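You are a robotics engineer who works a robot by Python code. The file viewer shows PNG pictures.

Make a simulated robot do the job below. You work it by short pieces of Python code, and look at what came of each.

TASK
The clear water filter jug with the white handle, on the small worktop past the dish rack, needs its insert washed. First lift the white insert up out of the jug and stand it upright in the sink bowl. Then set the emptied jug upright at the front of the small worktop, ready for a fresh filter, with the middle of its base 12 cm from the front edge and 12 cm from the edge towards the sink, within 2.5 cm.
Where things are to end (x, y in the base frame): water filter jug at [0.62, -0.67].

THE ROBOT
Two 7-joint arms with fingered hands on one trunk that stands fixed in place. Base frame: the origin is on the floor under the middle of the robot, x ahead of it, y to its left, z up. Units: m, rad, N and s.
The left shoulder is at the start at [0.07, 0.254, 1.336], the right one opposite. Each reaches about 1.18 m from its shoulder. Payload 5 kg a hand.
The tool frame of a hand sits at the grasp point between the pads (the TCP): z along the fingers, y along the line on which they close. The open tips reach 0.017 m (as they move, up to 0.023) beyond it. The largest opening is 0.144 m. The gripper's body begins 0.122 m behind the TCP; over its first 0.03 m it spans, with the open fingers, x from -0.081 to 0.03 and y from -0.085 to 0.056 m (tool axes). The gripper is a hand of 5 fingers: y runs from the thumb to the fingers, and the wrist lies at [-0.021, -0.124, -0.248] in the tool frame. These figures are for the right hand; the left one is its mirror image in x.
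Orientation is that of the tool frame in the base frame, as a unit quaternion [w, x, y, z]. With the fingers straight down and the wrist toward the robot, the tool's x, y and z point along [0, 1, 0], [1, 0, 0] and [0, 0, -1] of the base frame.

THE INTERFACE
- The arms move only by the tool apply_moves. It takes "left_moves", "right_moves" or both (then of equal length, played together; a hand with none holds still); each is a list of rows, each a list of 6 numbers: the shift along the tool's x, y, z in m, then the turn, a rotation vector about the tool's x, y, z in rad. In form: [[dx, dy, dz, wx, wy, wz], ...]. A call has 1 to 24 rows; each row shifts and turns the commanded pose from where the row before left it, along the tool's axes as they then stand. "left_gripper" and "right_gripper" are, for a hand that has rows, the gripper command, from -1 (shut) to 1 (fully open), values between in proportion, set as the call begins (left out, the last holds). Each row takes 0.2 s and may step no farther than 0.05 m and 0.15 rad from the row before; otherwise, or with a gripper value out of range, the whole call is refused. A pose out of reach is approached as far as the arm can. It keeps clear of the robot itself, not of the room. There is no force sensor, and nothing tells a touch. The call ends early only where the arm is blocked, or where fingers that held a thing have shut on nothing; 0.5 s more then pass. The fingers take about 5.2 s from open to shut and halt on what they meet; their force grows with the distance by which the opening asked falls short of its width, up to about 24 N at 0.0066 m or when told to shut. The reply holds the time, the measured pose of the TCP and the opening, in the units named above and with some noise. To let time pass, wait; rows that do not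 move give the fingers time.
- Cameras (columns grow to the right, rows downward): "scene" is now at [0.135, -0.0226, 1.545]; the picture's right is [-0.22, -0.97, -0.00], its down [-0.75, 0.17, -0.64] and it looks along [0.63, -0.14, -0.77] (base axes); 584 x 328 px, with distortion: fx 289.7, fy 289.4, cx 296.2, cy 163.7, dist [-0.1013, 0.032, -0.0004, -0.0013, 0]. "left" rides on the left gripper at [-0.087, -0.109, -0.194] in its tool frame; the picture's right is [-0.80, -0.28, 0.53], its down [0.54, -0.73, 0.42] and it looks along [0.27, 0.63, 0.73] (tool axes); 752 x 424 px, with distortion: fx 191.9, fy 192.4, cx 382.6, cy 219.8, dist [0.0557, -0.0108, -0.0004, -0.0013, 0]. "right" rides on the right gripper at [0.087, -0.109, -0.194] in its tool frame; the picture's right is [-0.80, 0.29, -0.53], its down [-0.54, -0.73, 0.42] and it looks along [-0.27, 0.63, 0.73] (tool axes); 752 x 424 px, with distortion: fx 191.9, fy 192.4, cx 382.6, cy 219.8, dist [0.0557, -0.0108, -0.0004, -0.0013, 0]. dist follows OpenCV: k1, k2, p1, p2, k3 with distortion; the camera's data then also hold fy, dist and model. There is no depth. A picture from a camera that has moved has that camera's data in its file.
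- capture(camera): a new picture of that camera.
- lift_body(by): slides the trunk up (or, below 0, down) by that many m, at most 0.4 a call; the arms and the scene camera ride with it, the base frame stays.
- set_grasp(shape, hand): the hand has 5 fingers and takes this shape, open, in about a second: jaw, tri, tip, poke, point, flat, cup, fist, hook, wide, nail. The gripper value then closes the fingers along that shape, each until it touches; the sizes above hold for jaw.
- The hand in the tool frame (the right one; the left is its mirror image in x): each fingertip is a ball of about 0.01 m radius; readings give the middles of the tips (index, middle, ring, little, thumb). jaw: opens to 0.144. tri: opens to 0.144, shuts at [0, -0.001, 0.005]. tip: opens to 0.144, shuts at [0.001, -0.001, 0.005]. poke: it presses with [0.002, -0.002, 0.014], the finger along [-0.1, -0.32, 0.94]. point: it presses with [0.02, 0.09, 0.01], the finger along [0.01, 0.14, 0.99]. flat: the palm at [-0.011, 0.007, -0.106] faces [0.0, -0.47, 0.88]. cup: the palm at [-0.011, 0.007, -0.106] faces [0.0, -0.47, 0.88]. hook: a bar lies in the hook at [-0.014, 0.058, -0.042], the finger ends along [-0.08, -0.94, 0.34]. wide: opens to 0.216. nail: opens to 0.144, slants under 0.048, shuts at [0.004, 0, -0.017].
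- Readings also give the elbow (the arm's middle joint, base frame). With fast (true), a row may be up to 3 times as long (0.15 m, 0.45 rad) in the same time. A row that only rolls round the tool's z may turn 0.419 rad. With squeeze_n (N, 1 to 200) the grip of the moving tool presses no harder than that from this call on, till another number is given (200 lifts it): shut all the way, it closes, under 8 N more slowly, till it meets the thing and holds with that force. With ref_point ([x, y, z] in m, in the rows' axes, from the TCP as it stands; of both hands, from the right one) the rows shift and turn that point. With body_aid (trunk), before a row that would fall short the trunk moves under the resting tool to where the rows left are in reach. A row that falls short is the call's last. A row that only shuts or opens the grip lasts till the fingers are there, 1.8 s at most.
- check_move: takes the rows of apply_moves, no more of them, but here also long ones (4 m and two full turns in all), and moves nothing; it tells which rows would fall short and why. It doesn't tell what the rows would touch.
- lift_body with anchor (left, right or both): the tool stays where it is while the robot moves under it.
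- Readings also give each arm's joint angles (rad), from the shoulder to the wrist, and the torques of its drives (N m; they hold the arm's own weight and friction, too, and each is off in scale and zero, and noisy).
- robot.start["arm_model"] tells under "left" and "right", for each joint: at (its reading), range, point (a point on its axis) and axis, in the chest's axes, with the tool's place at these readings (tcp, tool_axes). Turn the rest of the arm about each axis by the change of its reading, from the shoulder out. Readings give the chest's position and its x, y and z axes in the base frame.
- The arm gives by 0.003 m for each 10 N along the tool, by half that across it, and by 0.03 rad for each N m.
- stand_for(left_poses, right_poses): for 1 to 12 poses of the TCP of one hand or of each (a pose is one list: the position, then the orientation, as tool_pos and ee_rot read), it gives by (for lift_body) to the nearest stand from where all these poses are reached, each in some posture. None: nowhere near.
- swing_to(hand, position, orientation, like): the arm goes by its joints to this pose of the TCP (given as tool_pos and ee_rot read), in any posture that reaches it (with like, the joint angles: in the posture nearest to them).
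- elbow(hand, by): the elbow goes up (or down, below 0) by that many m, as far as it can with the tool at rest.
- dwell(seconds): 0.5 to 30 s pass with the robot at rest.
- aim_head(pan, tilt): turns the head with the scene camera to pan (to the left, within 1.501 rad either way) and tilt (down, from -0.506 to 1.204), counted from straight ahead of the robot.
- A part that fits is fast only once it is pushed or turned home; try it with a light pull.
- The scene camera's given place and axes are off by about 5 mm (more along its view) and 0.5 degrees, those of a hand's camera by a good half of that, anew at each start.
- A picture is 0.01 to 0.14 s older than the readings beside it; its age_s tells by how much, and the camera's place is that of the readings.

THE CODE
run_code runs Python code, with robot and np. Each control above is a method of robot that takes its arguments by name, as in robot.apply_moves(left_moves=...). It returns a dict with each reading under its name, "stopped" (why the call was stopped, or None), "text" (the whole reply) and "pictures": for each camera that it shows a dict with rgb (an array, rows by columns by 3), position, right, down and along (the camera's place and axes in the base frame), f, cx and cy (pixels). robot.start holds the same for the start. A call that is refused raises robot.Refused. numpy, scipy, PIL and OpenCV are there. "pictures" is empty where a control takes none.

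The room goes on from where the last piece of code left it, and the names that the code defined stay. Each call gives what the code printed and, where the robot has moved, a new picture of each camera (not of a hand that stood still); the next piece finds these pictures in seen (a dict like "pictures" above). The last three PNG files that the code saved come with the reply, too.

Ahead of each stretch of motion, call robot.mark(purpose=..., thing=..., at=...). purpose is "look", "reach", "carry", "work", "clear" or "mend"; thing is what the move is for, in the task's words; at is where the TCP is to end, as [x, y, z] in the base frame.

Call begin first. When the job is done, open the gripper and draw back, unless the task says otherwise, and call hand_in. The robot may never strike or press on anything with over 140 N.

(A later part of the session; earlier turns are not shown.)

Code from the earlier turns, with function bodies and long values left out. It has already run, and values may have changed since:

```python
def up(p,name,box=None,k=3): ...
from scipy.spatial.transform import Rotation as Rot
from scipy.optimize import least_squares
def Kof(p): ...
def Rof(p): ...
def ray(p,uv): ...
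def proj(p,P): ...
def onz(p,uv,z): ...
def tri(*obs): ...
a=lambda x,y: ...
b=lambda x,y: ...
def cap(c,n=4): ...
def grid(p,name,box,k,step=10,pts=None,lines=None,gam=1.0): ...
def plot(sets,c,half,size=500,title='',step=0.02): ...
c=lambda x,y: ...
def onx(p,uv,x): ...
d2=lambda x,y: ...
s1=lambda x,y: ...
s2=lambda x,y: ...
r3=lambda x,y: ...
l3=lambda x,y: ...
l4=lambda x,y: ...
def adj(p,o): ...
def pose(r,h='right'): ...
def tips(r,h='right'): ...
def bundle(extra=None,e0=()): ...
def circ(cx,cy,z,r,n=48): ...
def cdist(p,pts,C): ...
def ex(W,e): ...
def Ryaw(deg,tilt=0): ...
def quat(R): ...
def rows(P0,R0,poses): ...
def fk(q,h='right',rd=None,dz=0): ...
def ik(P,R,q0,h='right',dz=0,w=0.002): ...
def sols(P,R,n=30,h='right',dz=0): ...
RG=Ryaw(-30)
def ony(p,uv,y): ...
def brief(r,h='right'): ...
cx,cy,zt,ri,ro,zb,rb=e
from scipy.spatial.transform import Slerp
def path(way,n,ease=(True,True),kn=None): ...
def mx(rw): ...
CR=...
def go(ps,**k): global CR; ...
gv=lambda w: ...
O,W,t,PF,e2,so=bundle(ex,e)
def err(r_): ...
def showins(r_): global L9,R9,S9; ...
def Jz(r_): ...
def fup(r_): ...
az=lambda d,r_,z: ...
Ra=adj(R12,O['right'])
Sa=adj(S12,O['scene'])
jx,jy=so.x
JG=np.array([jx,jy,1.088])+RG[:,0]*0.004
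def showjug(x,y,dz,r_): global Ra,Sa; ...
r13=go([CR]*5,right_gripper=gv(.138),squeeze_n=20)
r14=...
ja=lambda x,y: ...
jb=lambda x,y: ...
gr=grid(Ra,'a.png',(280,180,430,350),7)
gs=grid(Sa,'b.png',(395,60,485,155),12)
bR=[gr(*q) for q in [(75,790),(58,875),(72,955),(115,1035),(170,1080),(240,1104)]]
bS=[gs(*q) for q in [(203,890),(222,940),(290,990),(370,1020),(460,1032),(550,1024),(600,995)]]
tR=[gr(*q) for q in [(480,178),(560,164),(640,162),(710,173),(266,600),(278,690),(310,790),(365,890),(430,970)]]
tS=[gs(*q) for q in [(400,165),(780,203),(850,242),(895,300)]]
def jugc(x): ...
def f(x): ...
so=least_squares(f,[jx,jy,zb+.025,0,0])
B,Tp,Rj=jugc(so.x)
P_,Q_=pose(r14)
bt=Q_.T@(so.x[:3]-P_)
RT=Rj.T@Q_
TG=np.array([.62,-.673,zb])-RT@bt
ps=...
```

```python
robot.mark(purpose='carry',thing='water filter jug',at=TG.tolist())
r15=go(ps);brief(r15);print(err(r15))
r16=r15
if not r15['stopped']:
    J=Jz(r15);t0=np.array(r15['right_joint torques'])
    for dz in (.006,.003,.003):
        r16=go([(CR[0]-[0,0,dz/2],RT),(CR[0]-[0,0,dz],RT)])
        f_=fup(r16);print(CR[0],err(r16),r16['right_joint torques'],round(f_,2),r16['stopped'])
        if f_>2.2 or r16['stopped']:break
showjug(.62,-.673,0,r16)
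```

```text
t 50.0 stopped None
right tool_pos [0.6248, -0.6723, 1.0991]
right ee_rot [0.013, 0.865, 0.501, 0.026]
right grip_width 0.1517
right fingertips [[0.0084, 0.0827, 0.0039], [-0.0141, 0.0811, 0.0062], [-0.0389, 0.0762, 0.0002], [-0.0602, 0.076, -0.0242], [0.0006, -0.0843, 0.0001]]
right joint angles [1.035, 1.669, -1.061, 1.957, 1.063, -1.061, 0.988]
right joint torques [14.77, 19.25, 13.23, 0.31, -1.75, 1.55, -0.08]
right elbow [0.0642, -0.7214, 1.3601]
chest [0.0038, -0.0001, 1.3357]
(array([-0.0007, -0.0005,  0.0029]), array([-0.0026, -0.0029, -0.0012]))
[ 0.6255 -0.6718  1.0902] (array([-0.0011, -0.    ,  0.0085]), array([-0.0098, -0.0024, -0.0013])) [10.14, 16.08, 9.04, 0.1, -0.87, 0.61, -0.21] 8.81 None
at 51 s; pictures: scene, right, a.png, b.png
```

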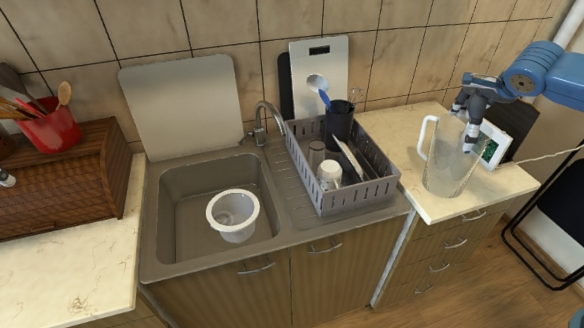

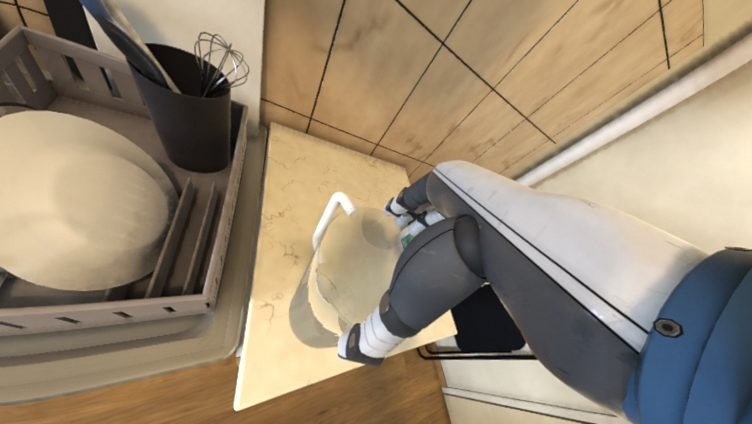

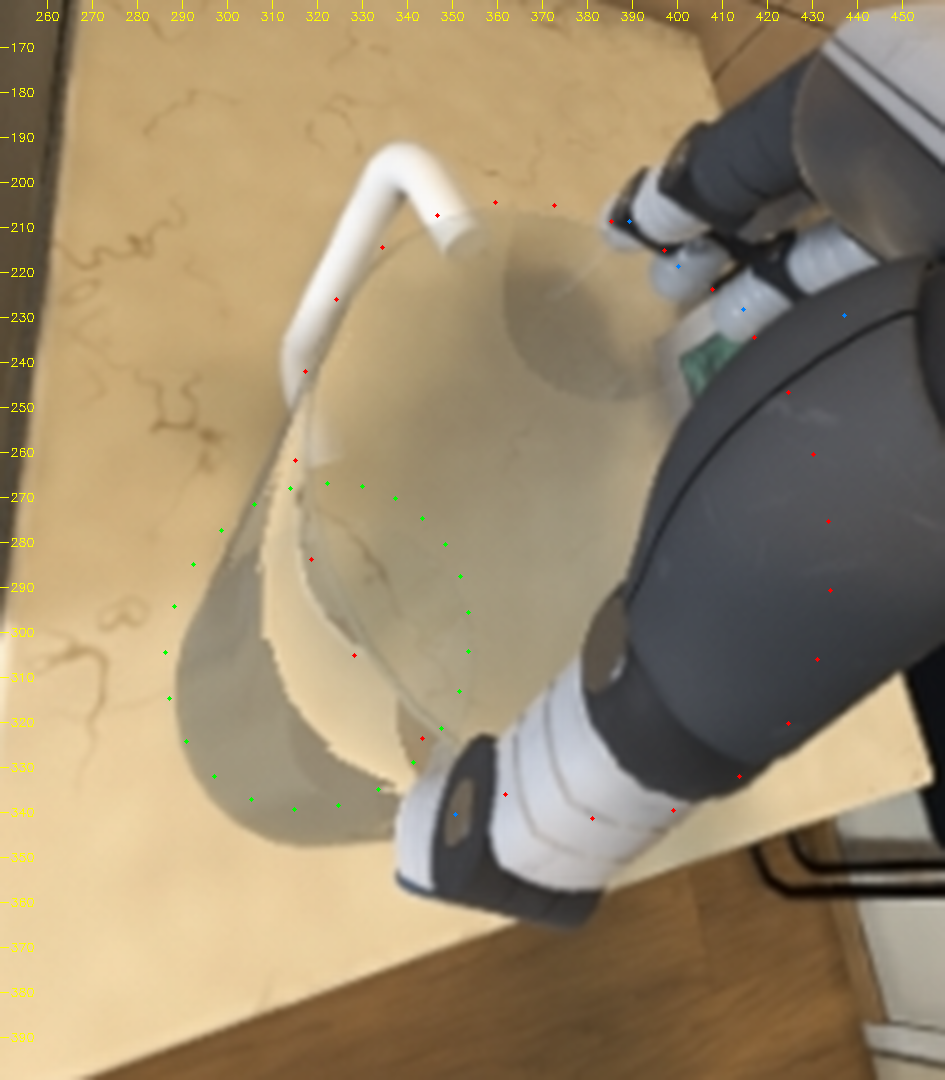

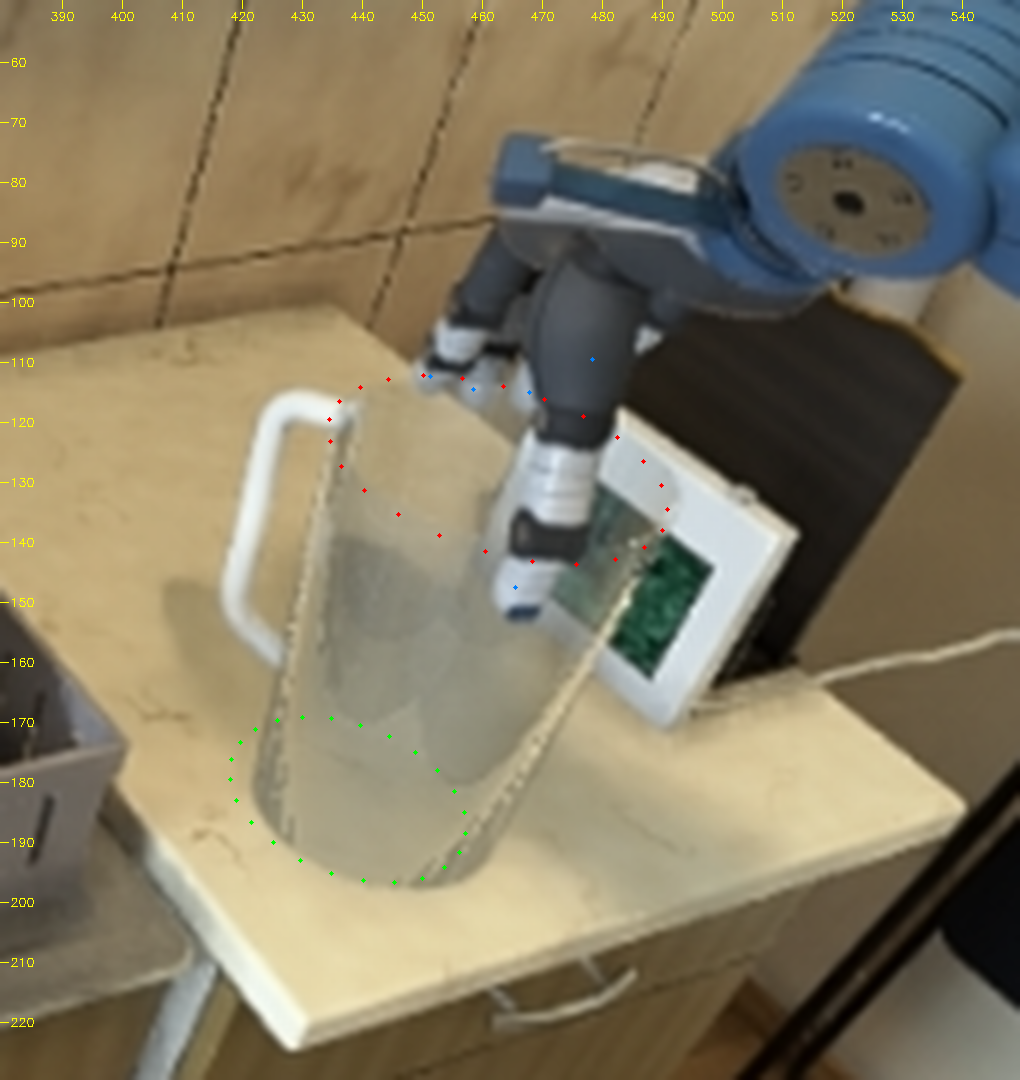

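```python
bR=[ja(*q) for q in [(183,640),(175,690),(183,745),(212,800),(255,833),(310,846)]]
bS=[jb(*q) for q in [(251,785),(270,830),(315,865),(370,886),(425,890),(470,877)]]
tR=[ja(*q) for q in [(440,222),(520,211),(580,220),(303,490),(315,560),(355,640),(400,700)]]
tS=[jb(*q) for q in [(645,455),(673,495),(668,525)]]
so=least_squares(f,[.61,-.68,zb,0,0]);print(so.x,so.fun.round(1));B,Tp,Rj=jugc(so.x);print('lowest',B[B[:,2].argmin()])
gr=grid(Ra,'a.png',(215,240,470,424),5,pts=[B[::2],Tp[::2]]);grid(Sa,'b.png',(405,100,505,210),9,pts=[B[::3],Tp[::3]])
print([onz(Ra,q,.882) for q in [(234.5,409),(456,333),(270,122)]])
```

```text
[ 0.606  -0.6759  0.8866 -0.0122  0.0596] [ 0.3  0.1 -0.1  0.  -0.  -0.1 -0.1 -0.3 -0.3 -0.2 -0.   0.4  0.2 -0.1 -0.1 -0.2  0.6 -0.1 -0.4 -0.3  0.1  0.6]
lowest [ 0.6677 -0.6636  0.8828]
[array([ 0.5037, -0.5563,  0.882 ]), array([ 0.5017, -1.017 ,  0.882 ]), array([ 1.084 , -0.5562,  0.882 ])]
at 51 s; pictures: a.png, b.png
```

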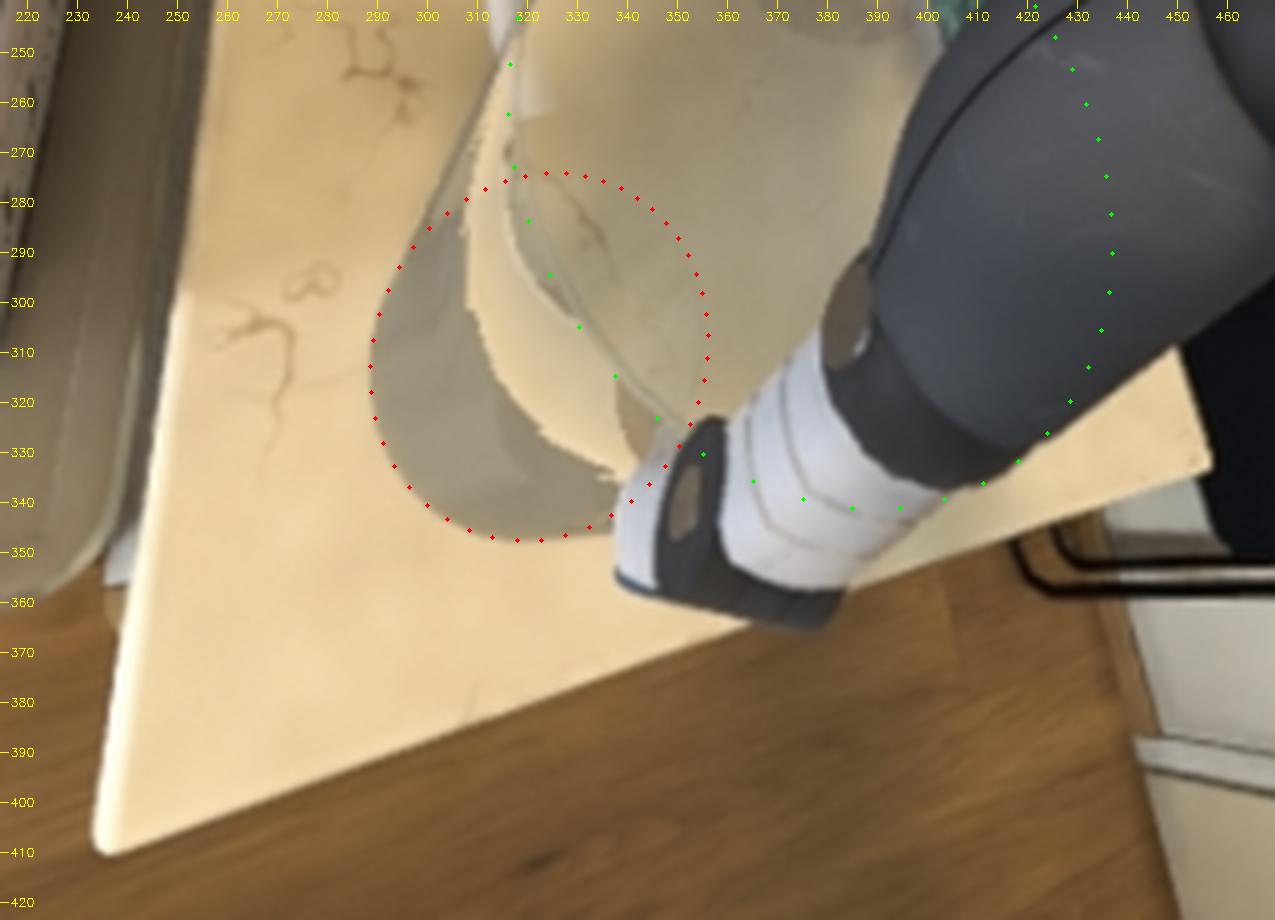

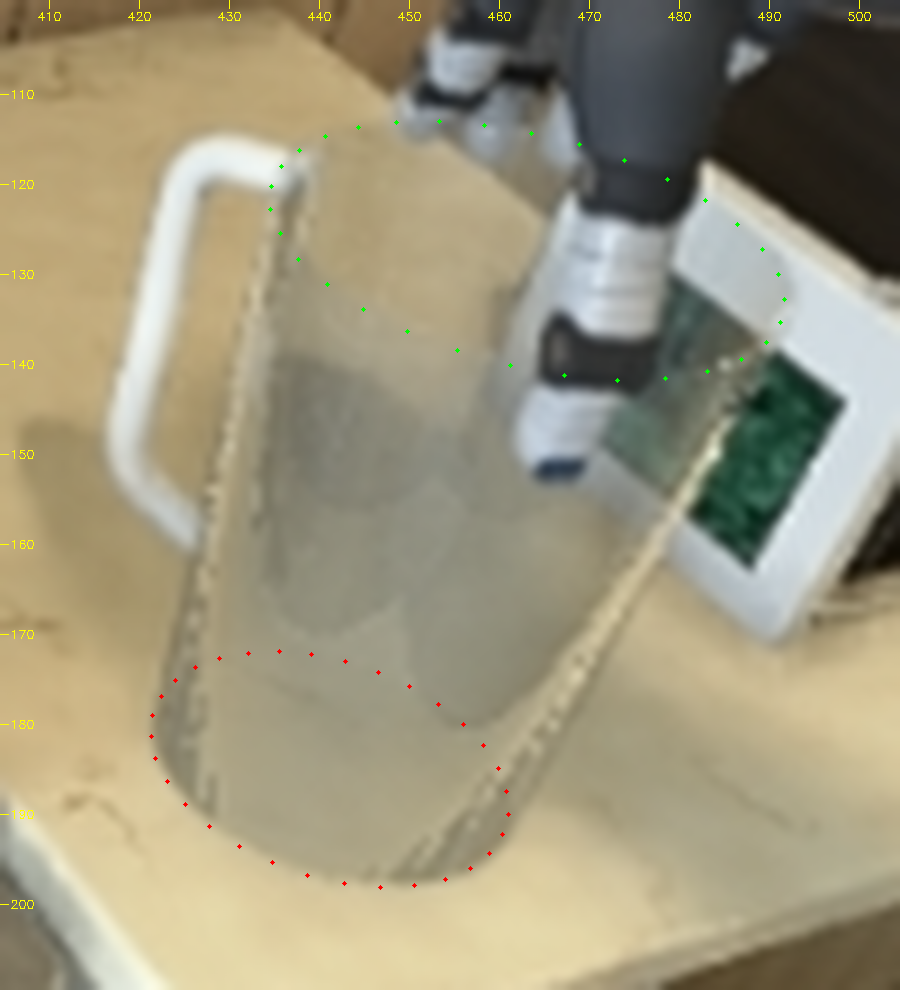

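```python
P_,Q_=pose(r16);bt=Q_.T@(so.x[:3]-P_);RT2=Rj.T@Q_;TG2=np.array([.622,-.673,.8828])-RT2@bt;print(P_,TG2)
sl=Slerp([0,1],Rot.from_matrix([RT,RT2]))
mid=lambda u,z:(np.r_[(CR[0]+(TG2-CR[0])*u)[:2],z],sl(u).as_matrix())
ps=[mid(0.05,1.099),mid(.4,1.1025),mid(.8,1.1015),mid(1,1.098),mid(1,TG2[2]-.0015)]
robot.mark(purpose='carry',thing='water filter jug',at=TG2.tolist())
r17=go(ps);brief(r17);print(err(r17),fup(r17))
showjug(.62,-.673,0,r17)
```

```text
[ 0.6244 -0.6718  1.0987] [ 0.6277 -0.6715  1.0956]
t 51.9 stopped None
right tool_pos [0.6261, -0.6717, 1.0981]
right ee_rot [0.024, 0.864, 0.5, 0.055]
right grip_width 0.1512
right fingertips [[0.0077, 0.0828, 0.0038], [-0.0164, 0.0808, 0.0061], [-0.0389, 0.0762, 0.0002], [-0.0602, 0.076, -0.0242], [0.0006, -0.0843, 0.0001]]
right joint angles [1.091, 1.696, -1.148, 1.979, 1.023, -0.983, 1.042]
right joint torques [14.82, 16.91, 14.55, -0.93, -2.31, 1.91, -0.09]
right elbow [0.0527, -0.7217, 1.3616]
chest [0.0042, -0.0004, 1.3358]
(array([-0.0016, -0.0002,  0.004 ]), array([ 0.0046, -0.0015,  0.0004])) -3.095438751260313
at 52 s; pictures: scene, a.png, b.png
```

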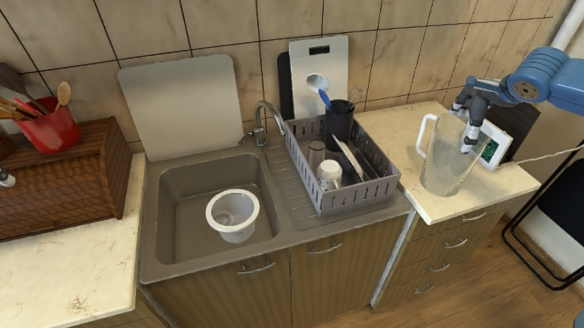

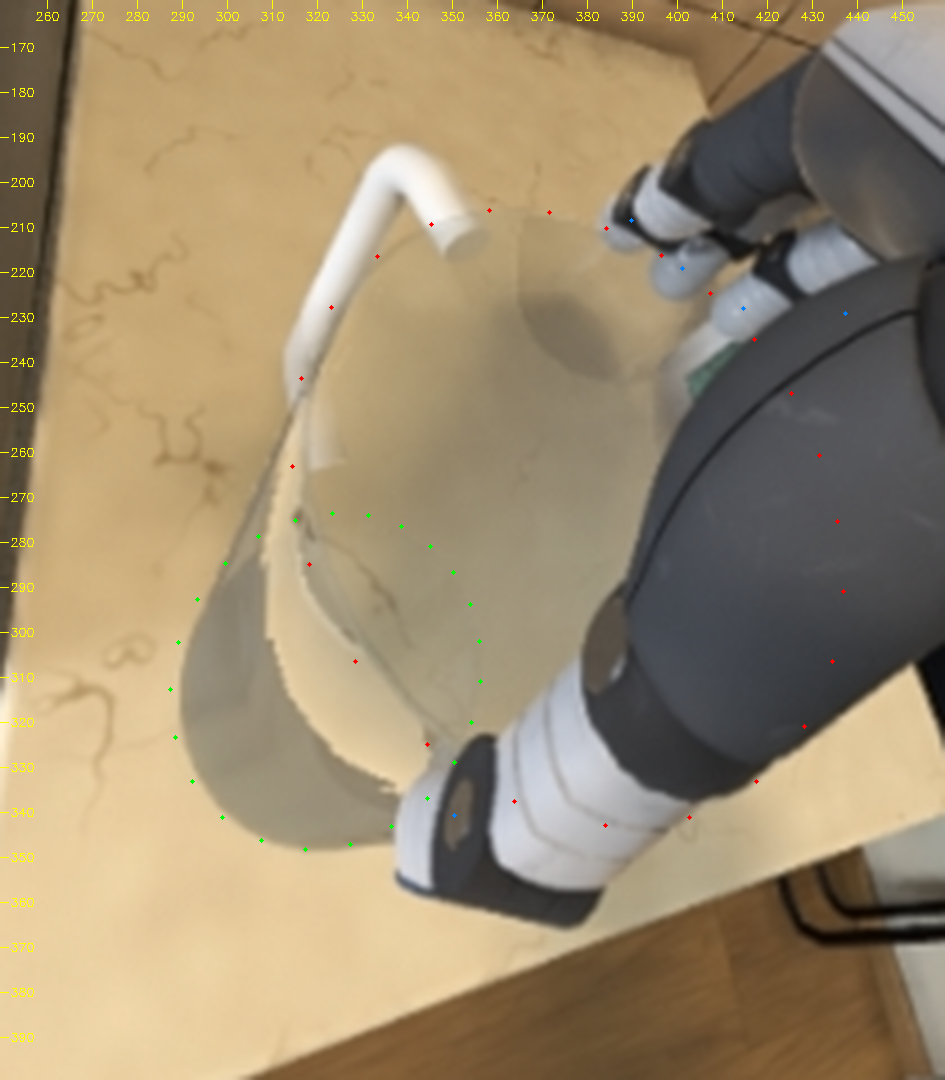

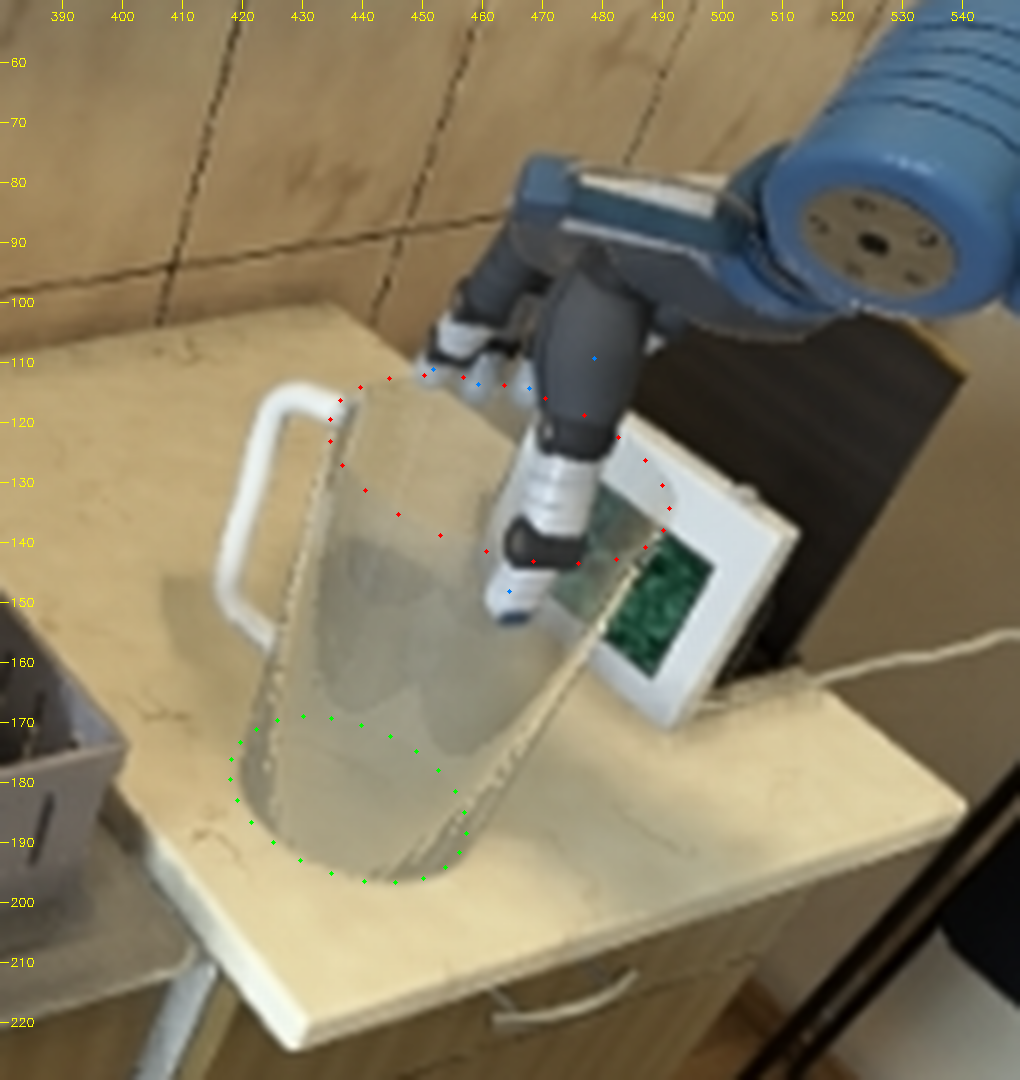

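```python
r18=go([(CR[0]-[0,0,.002],RT2)]);print(err(r18),fup(r18))
END=np.array([.57,-.665,1.23])
robot.mark(purpose='clear',thing='water filter jug',at=END.tolist())
r19=go([CR]*5,right_gripper=gv(.195));brief(r19)
if r19['right_grip_width']>.185:
    ps=path([CR,((CR[0][0]-.005,CR[0][1],1.15),RT),(END,RG)],9,kn=3)
    ck=robot.check_move(right_moves=rows(*CR,ps))['text'];print(ck)
    if 'short' not in ck:
        r20=go(ps,right_gripper=1);brief(r20)
        showjug(.62,-.673,0,r20)
        La=adj(cap('left',4),O['left']);grid(La,'c.png',(400,0,700,250),4,pts=[circ(.734,-.016,.866,ro)])
```

```text
(array([-0.0015,  0.0002,  0.0055]), array([ 0.0046, -0.0016,  0.0032])) 0.21924869687096185
t 55.5 stopped None
right tool_pos [0.6273, -0.6703, 1.091]
right ee_rot [0.024, 0.864, 0.5, 0.055]
right grip_width 0.1951
right fingertips [[0.0094, 0.1069, -0.0139], [-0.0159, 0.1069, -0.0128], [-0.0391, 0.1073, -0.0175], [-0.063, 0.1043, -0.0455], [0.0002, -0.1102, -0.0143]]
right joint angles [1.086, 1.695, -1.154, 1.979, 1.012, -0.974, 1.049]
right joint torques [14.78, 17.49, 13.91, -0.67, -2.16, 1.86, -0.2]
right elbow [0.0556, -0.7245, 1.3616]
chest [0.0045, -0.0005, 1.3357]
every row is in reach
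right fingertips at the last pose, as now bent (base frame): [[0.667, -0.711, 1.244], [0.654, -0.733, 1.243], [0.644, -0.753, 1.248], [0.628, -0.772, 1.276], [0.474, -0.61, 1.244]]
t 57.9 stopped None
right tool_pos [0.5702, -0.6651, 1.2294]
right ee_rot [-0.001, 0.866, 0.501, 0.0]
right grip_width 0.2155
right fingertips [[0.0096, 0.1172, -0.0253], [-0.0155, 0.1181, -0.0242], [-0.0384, 0.1194, -0.0294], [-0.0659, 0.1128, -0.0573], [-0.0004, -0.1195, -0.024]]
right joint angles [1.199, 1.717, -0.913, 2.0, 1.267, -1.368, 0.834]
right joint torques [13.64, 14.38, 13.25, -2.09, -2.06, 1.82, -0.15]
right elbow [0.0393, -0.7203, 1.3718]
chest [0.0043, -0.0005, 1.3357]
at 58 s; pictures: scene, right, a.png, b.png, c.png
```

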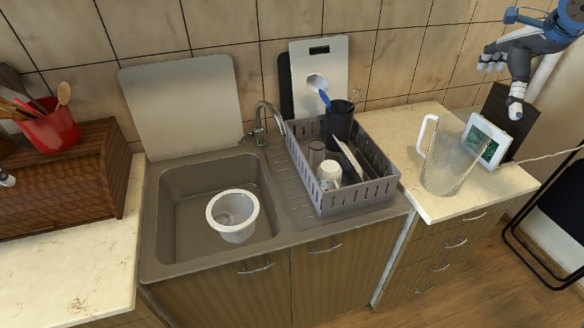

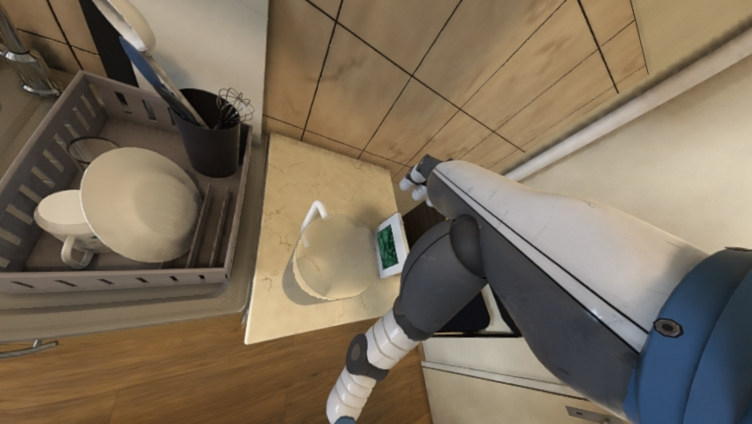

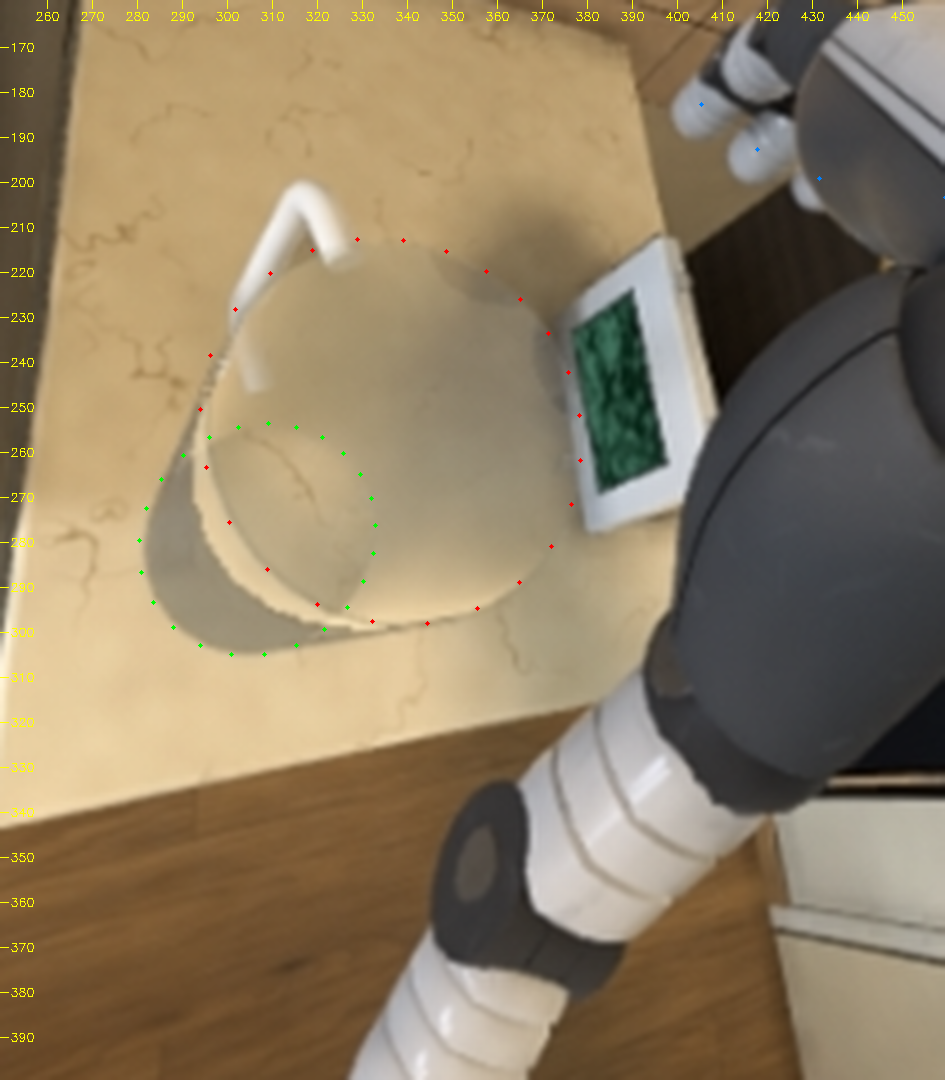

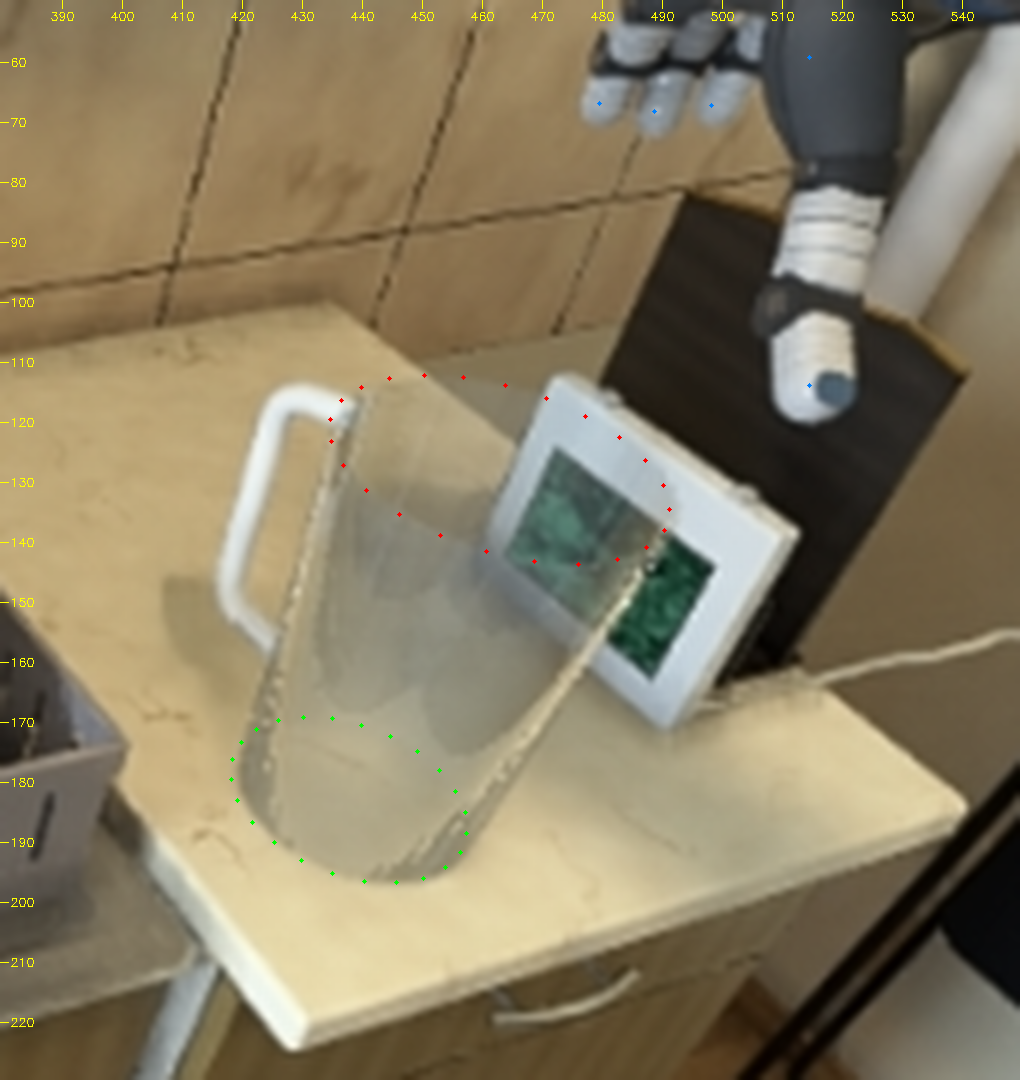

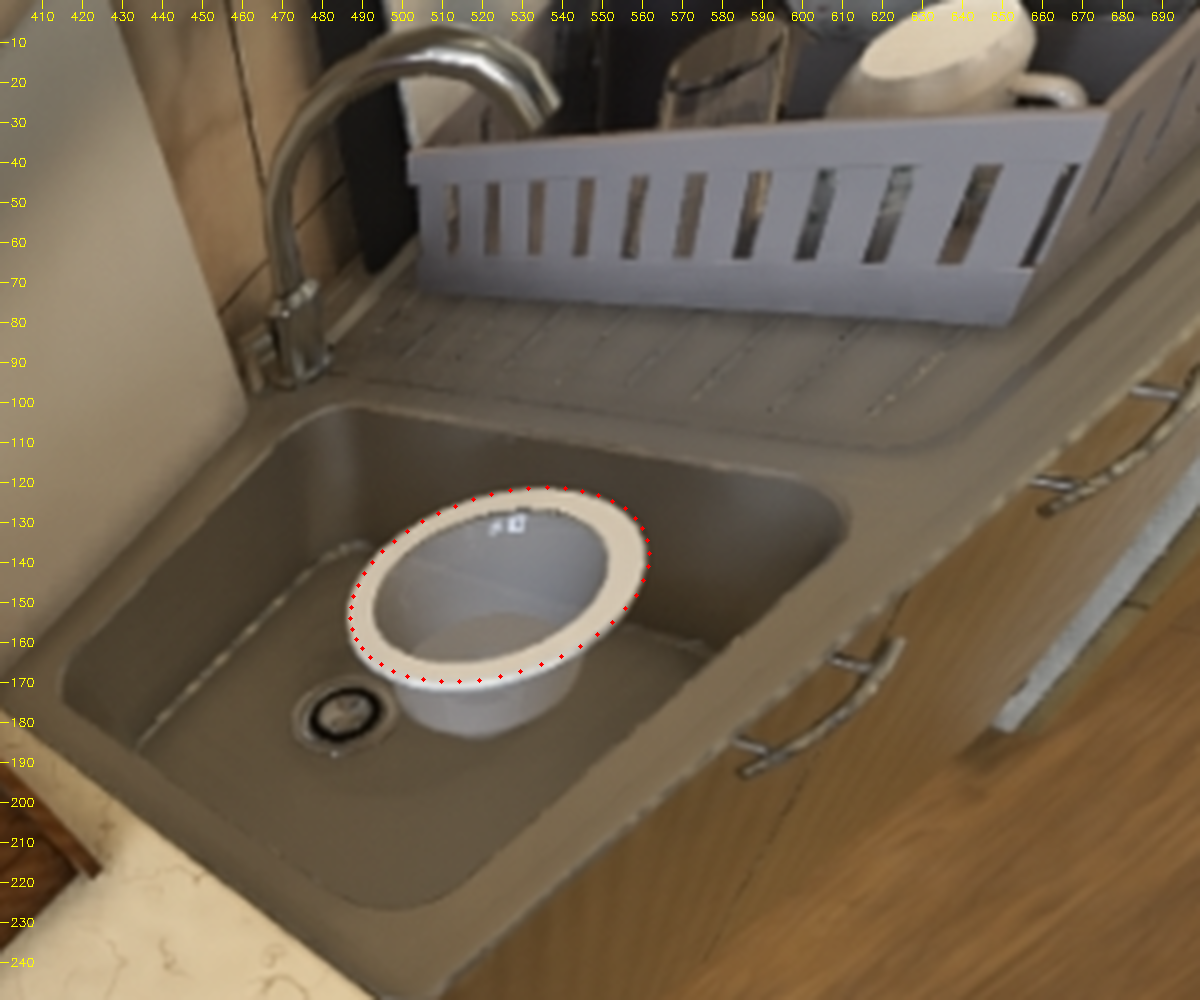

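Request:
hand_in()

```text
Handed in.
```

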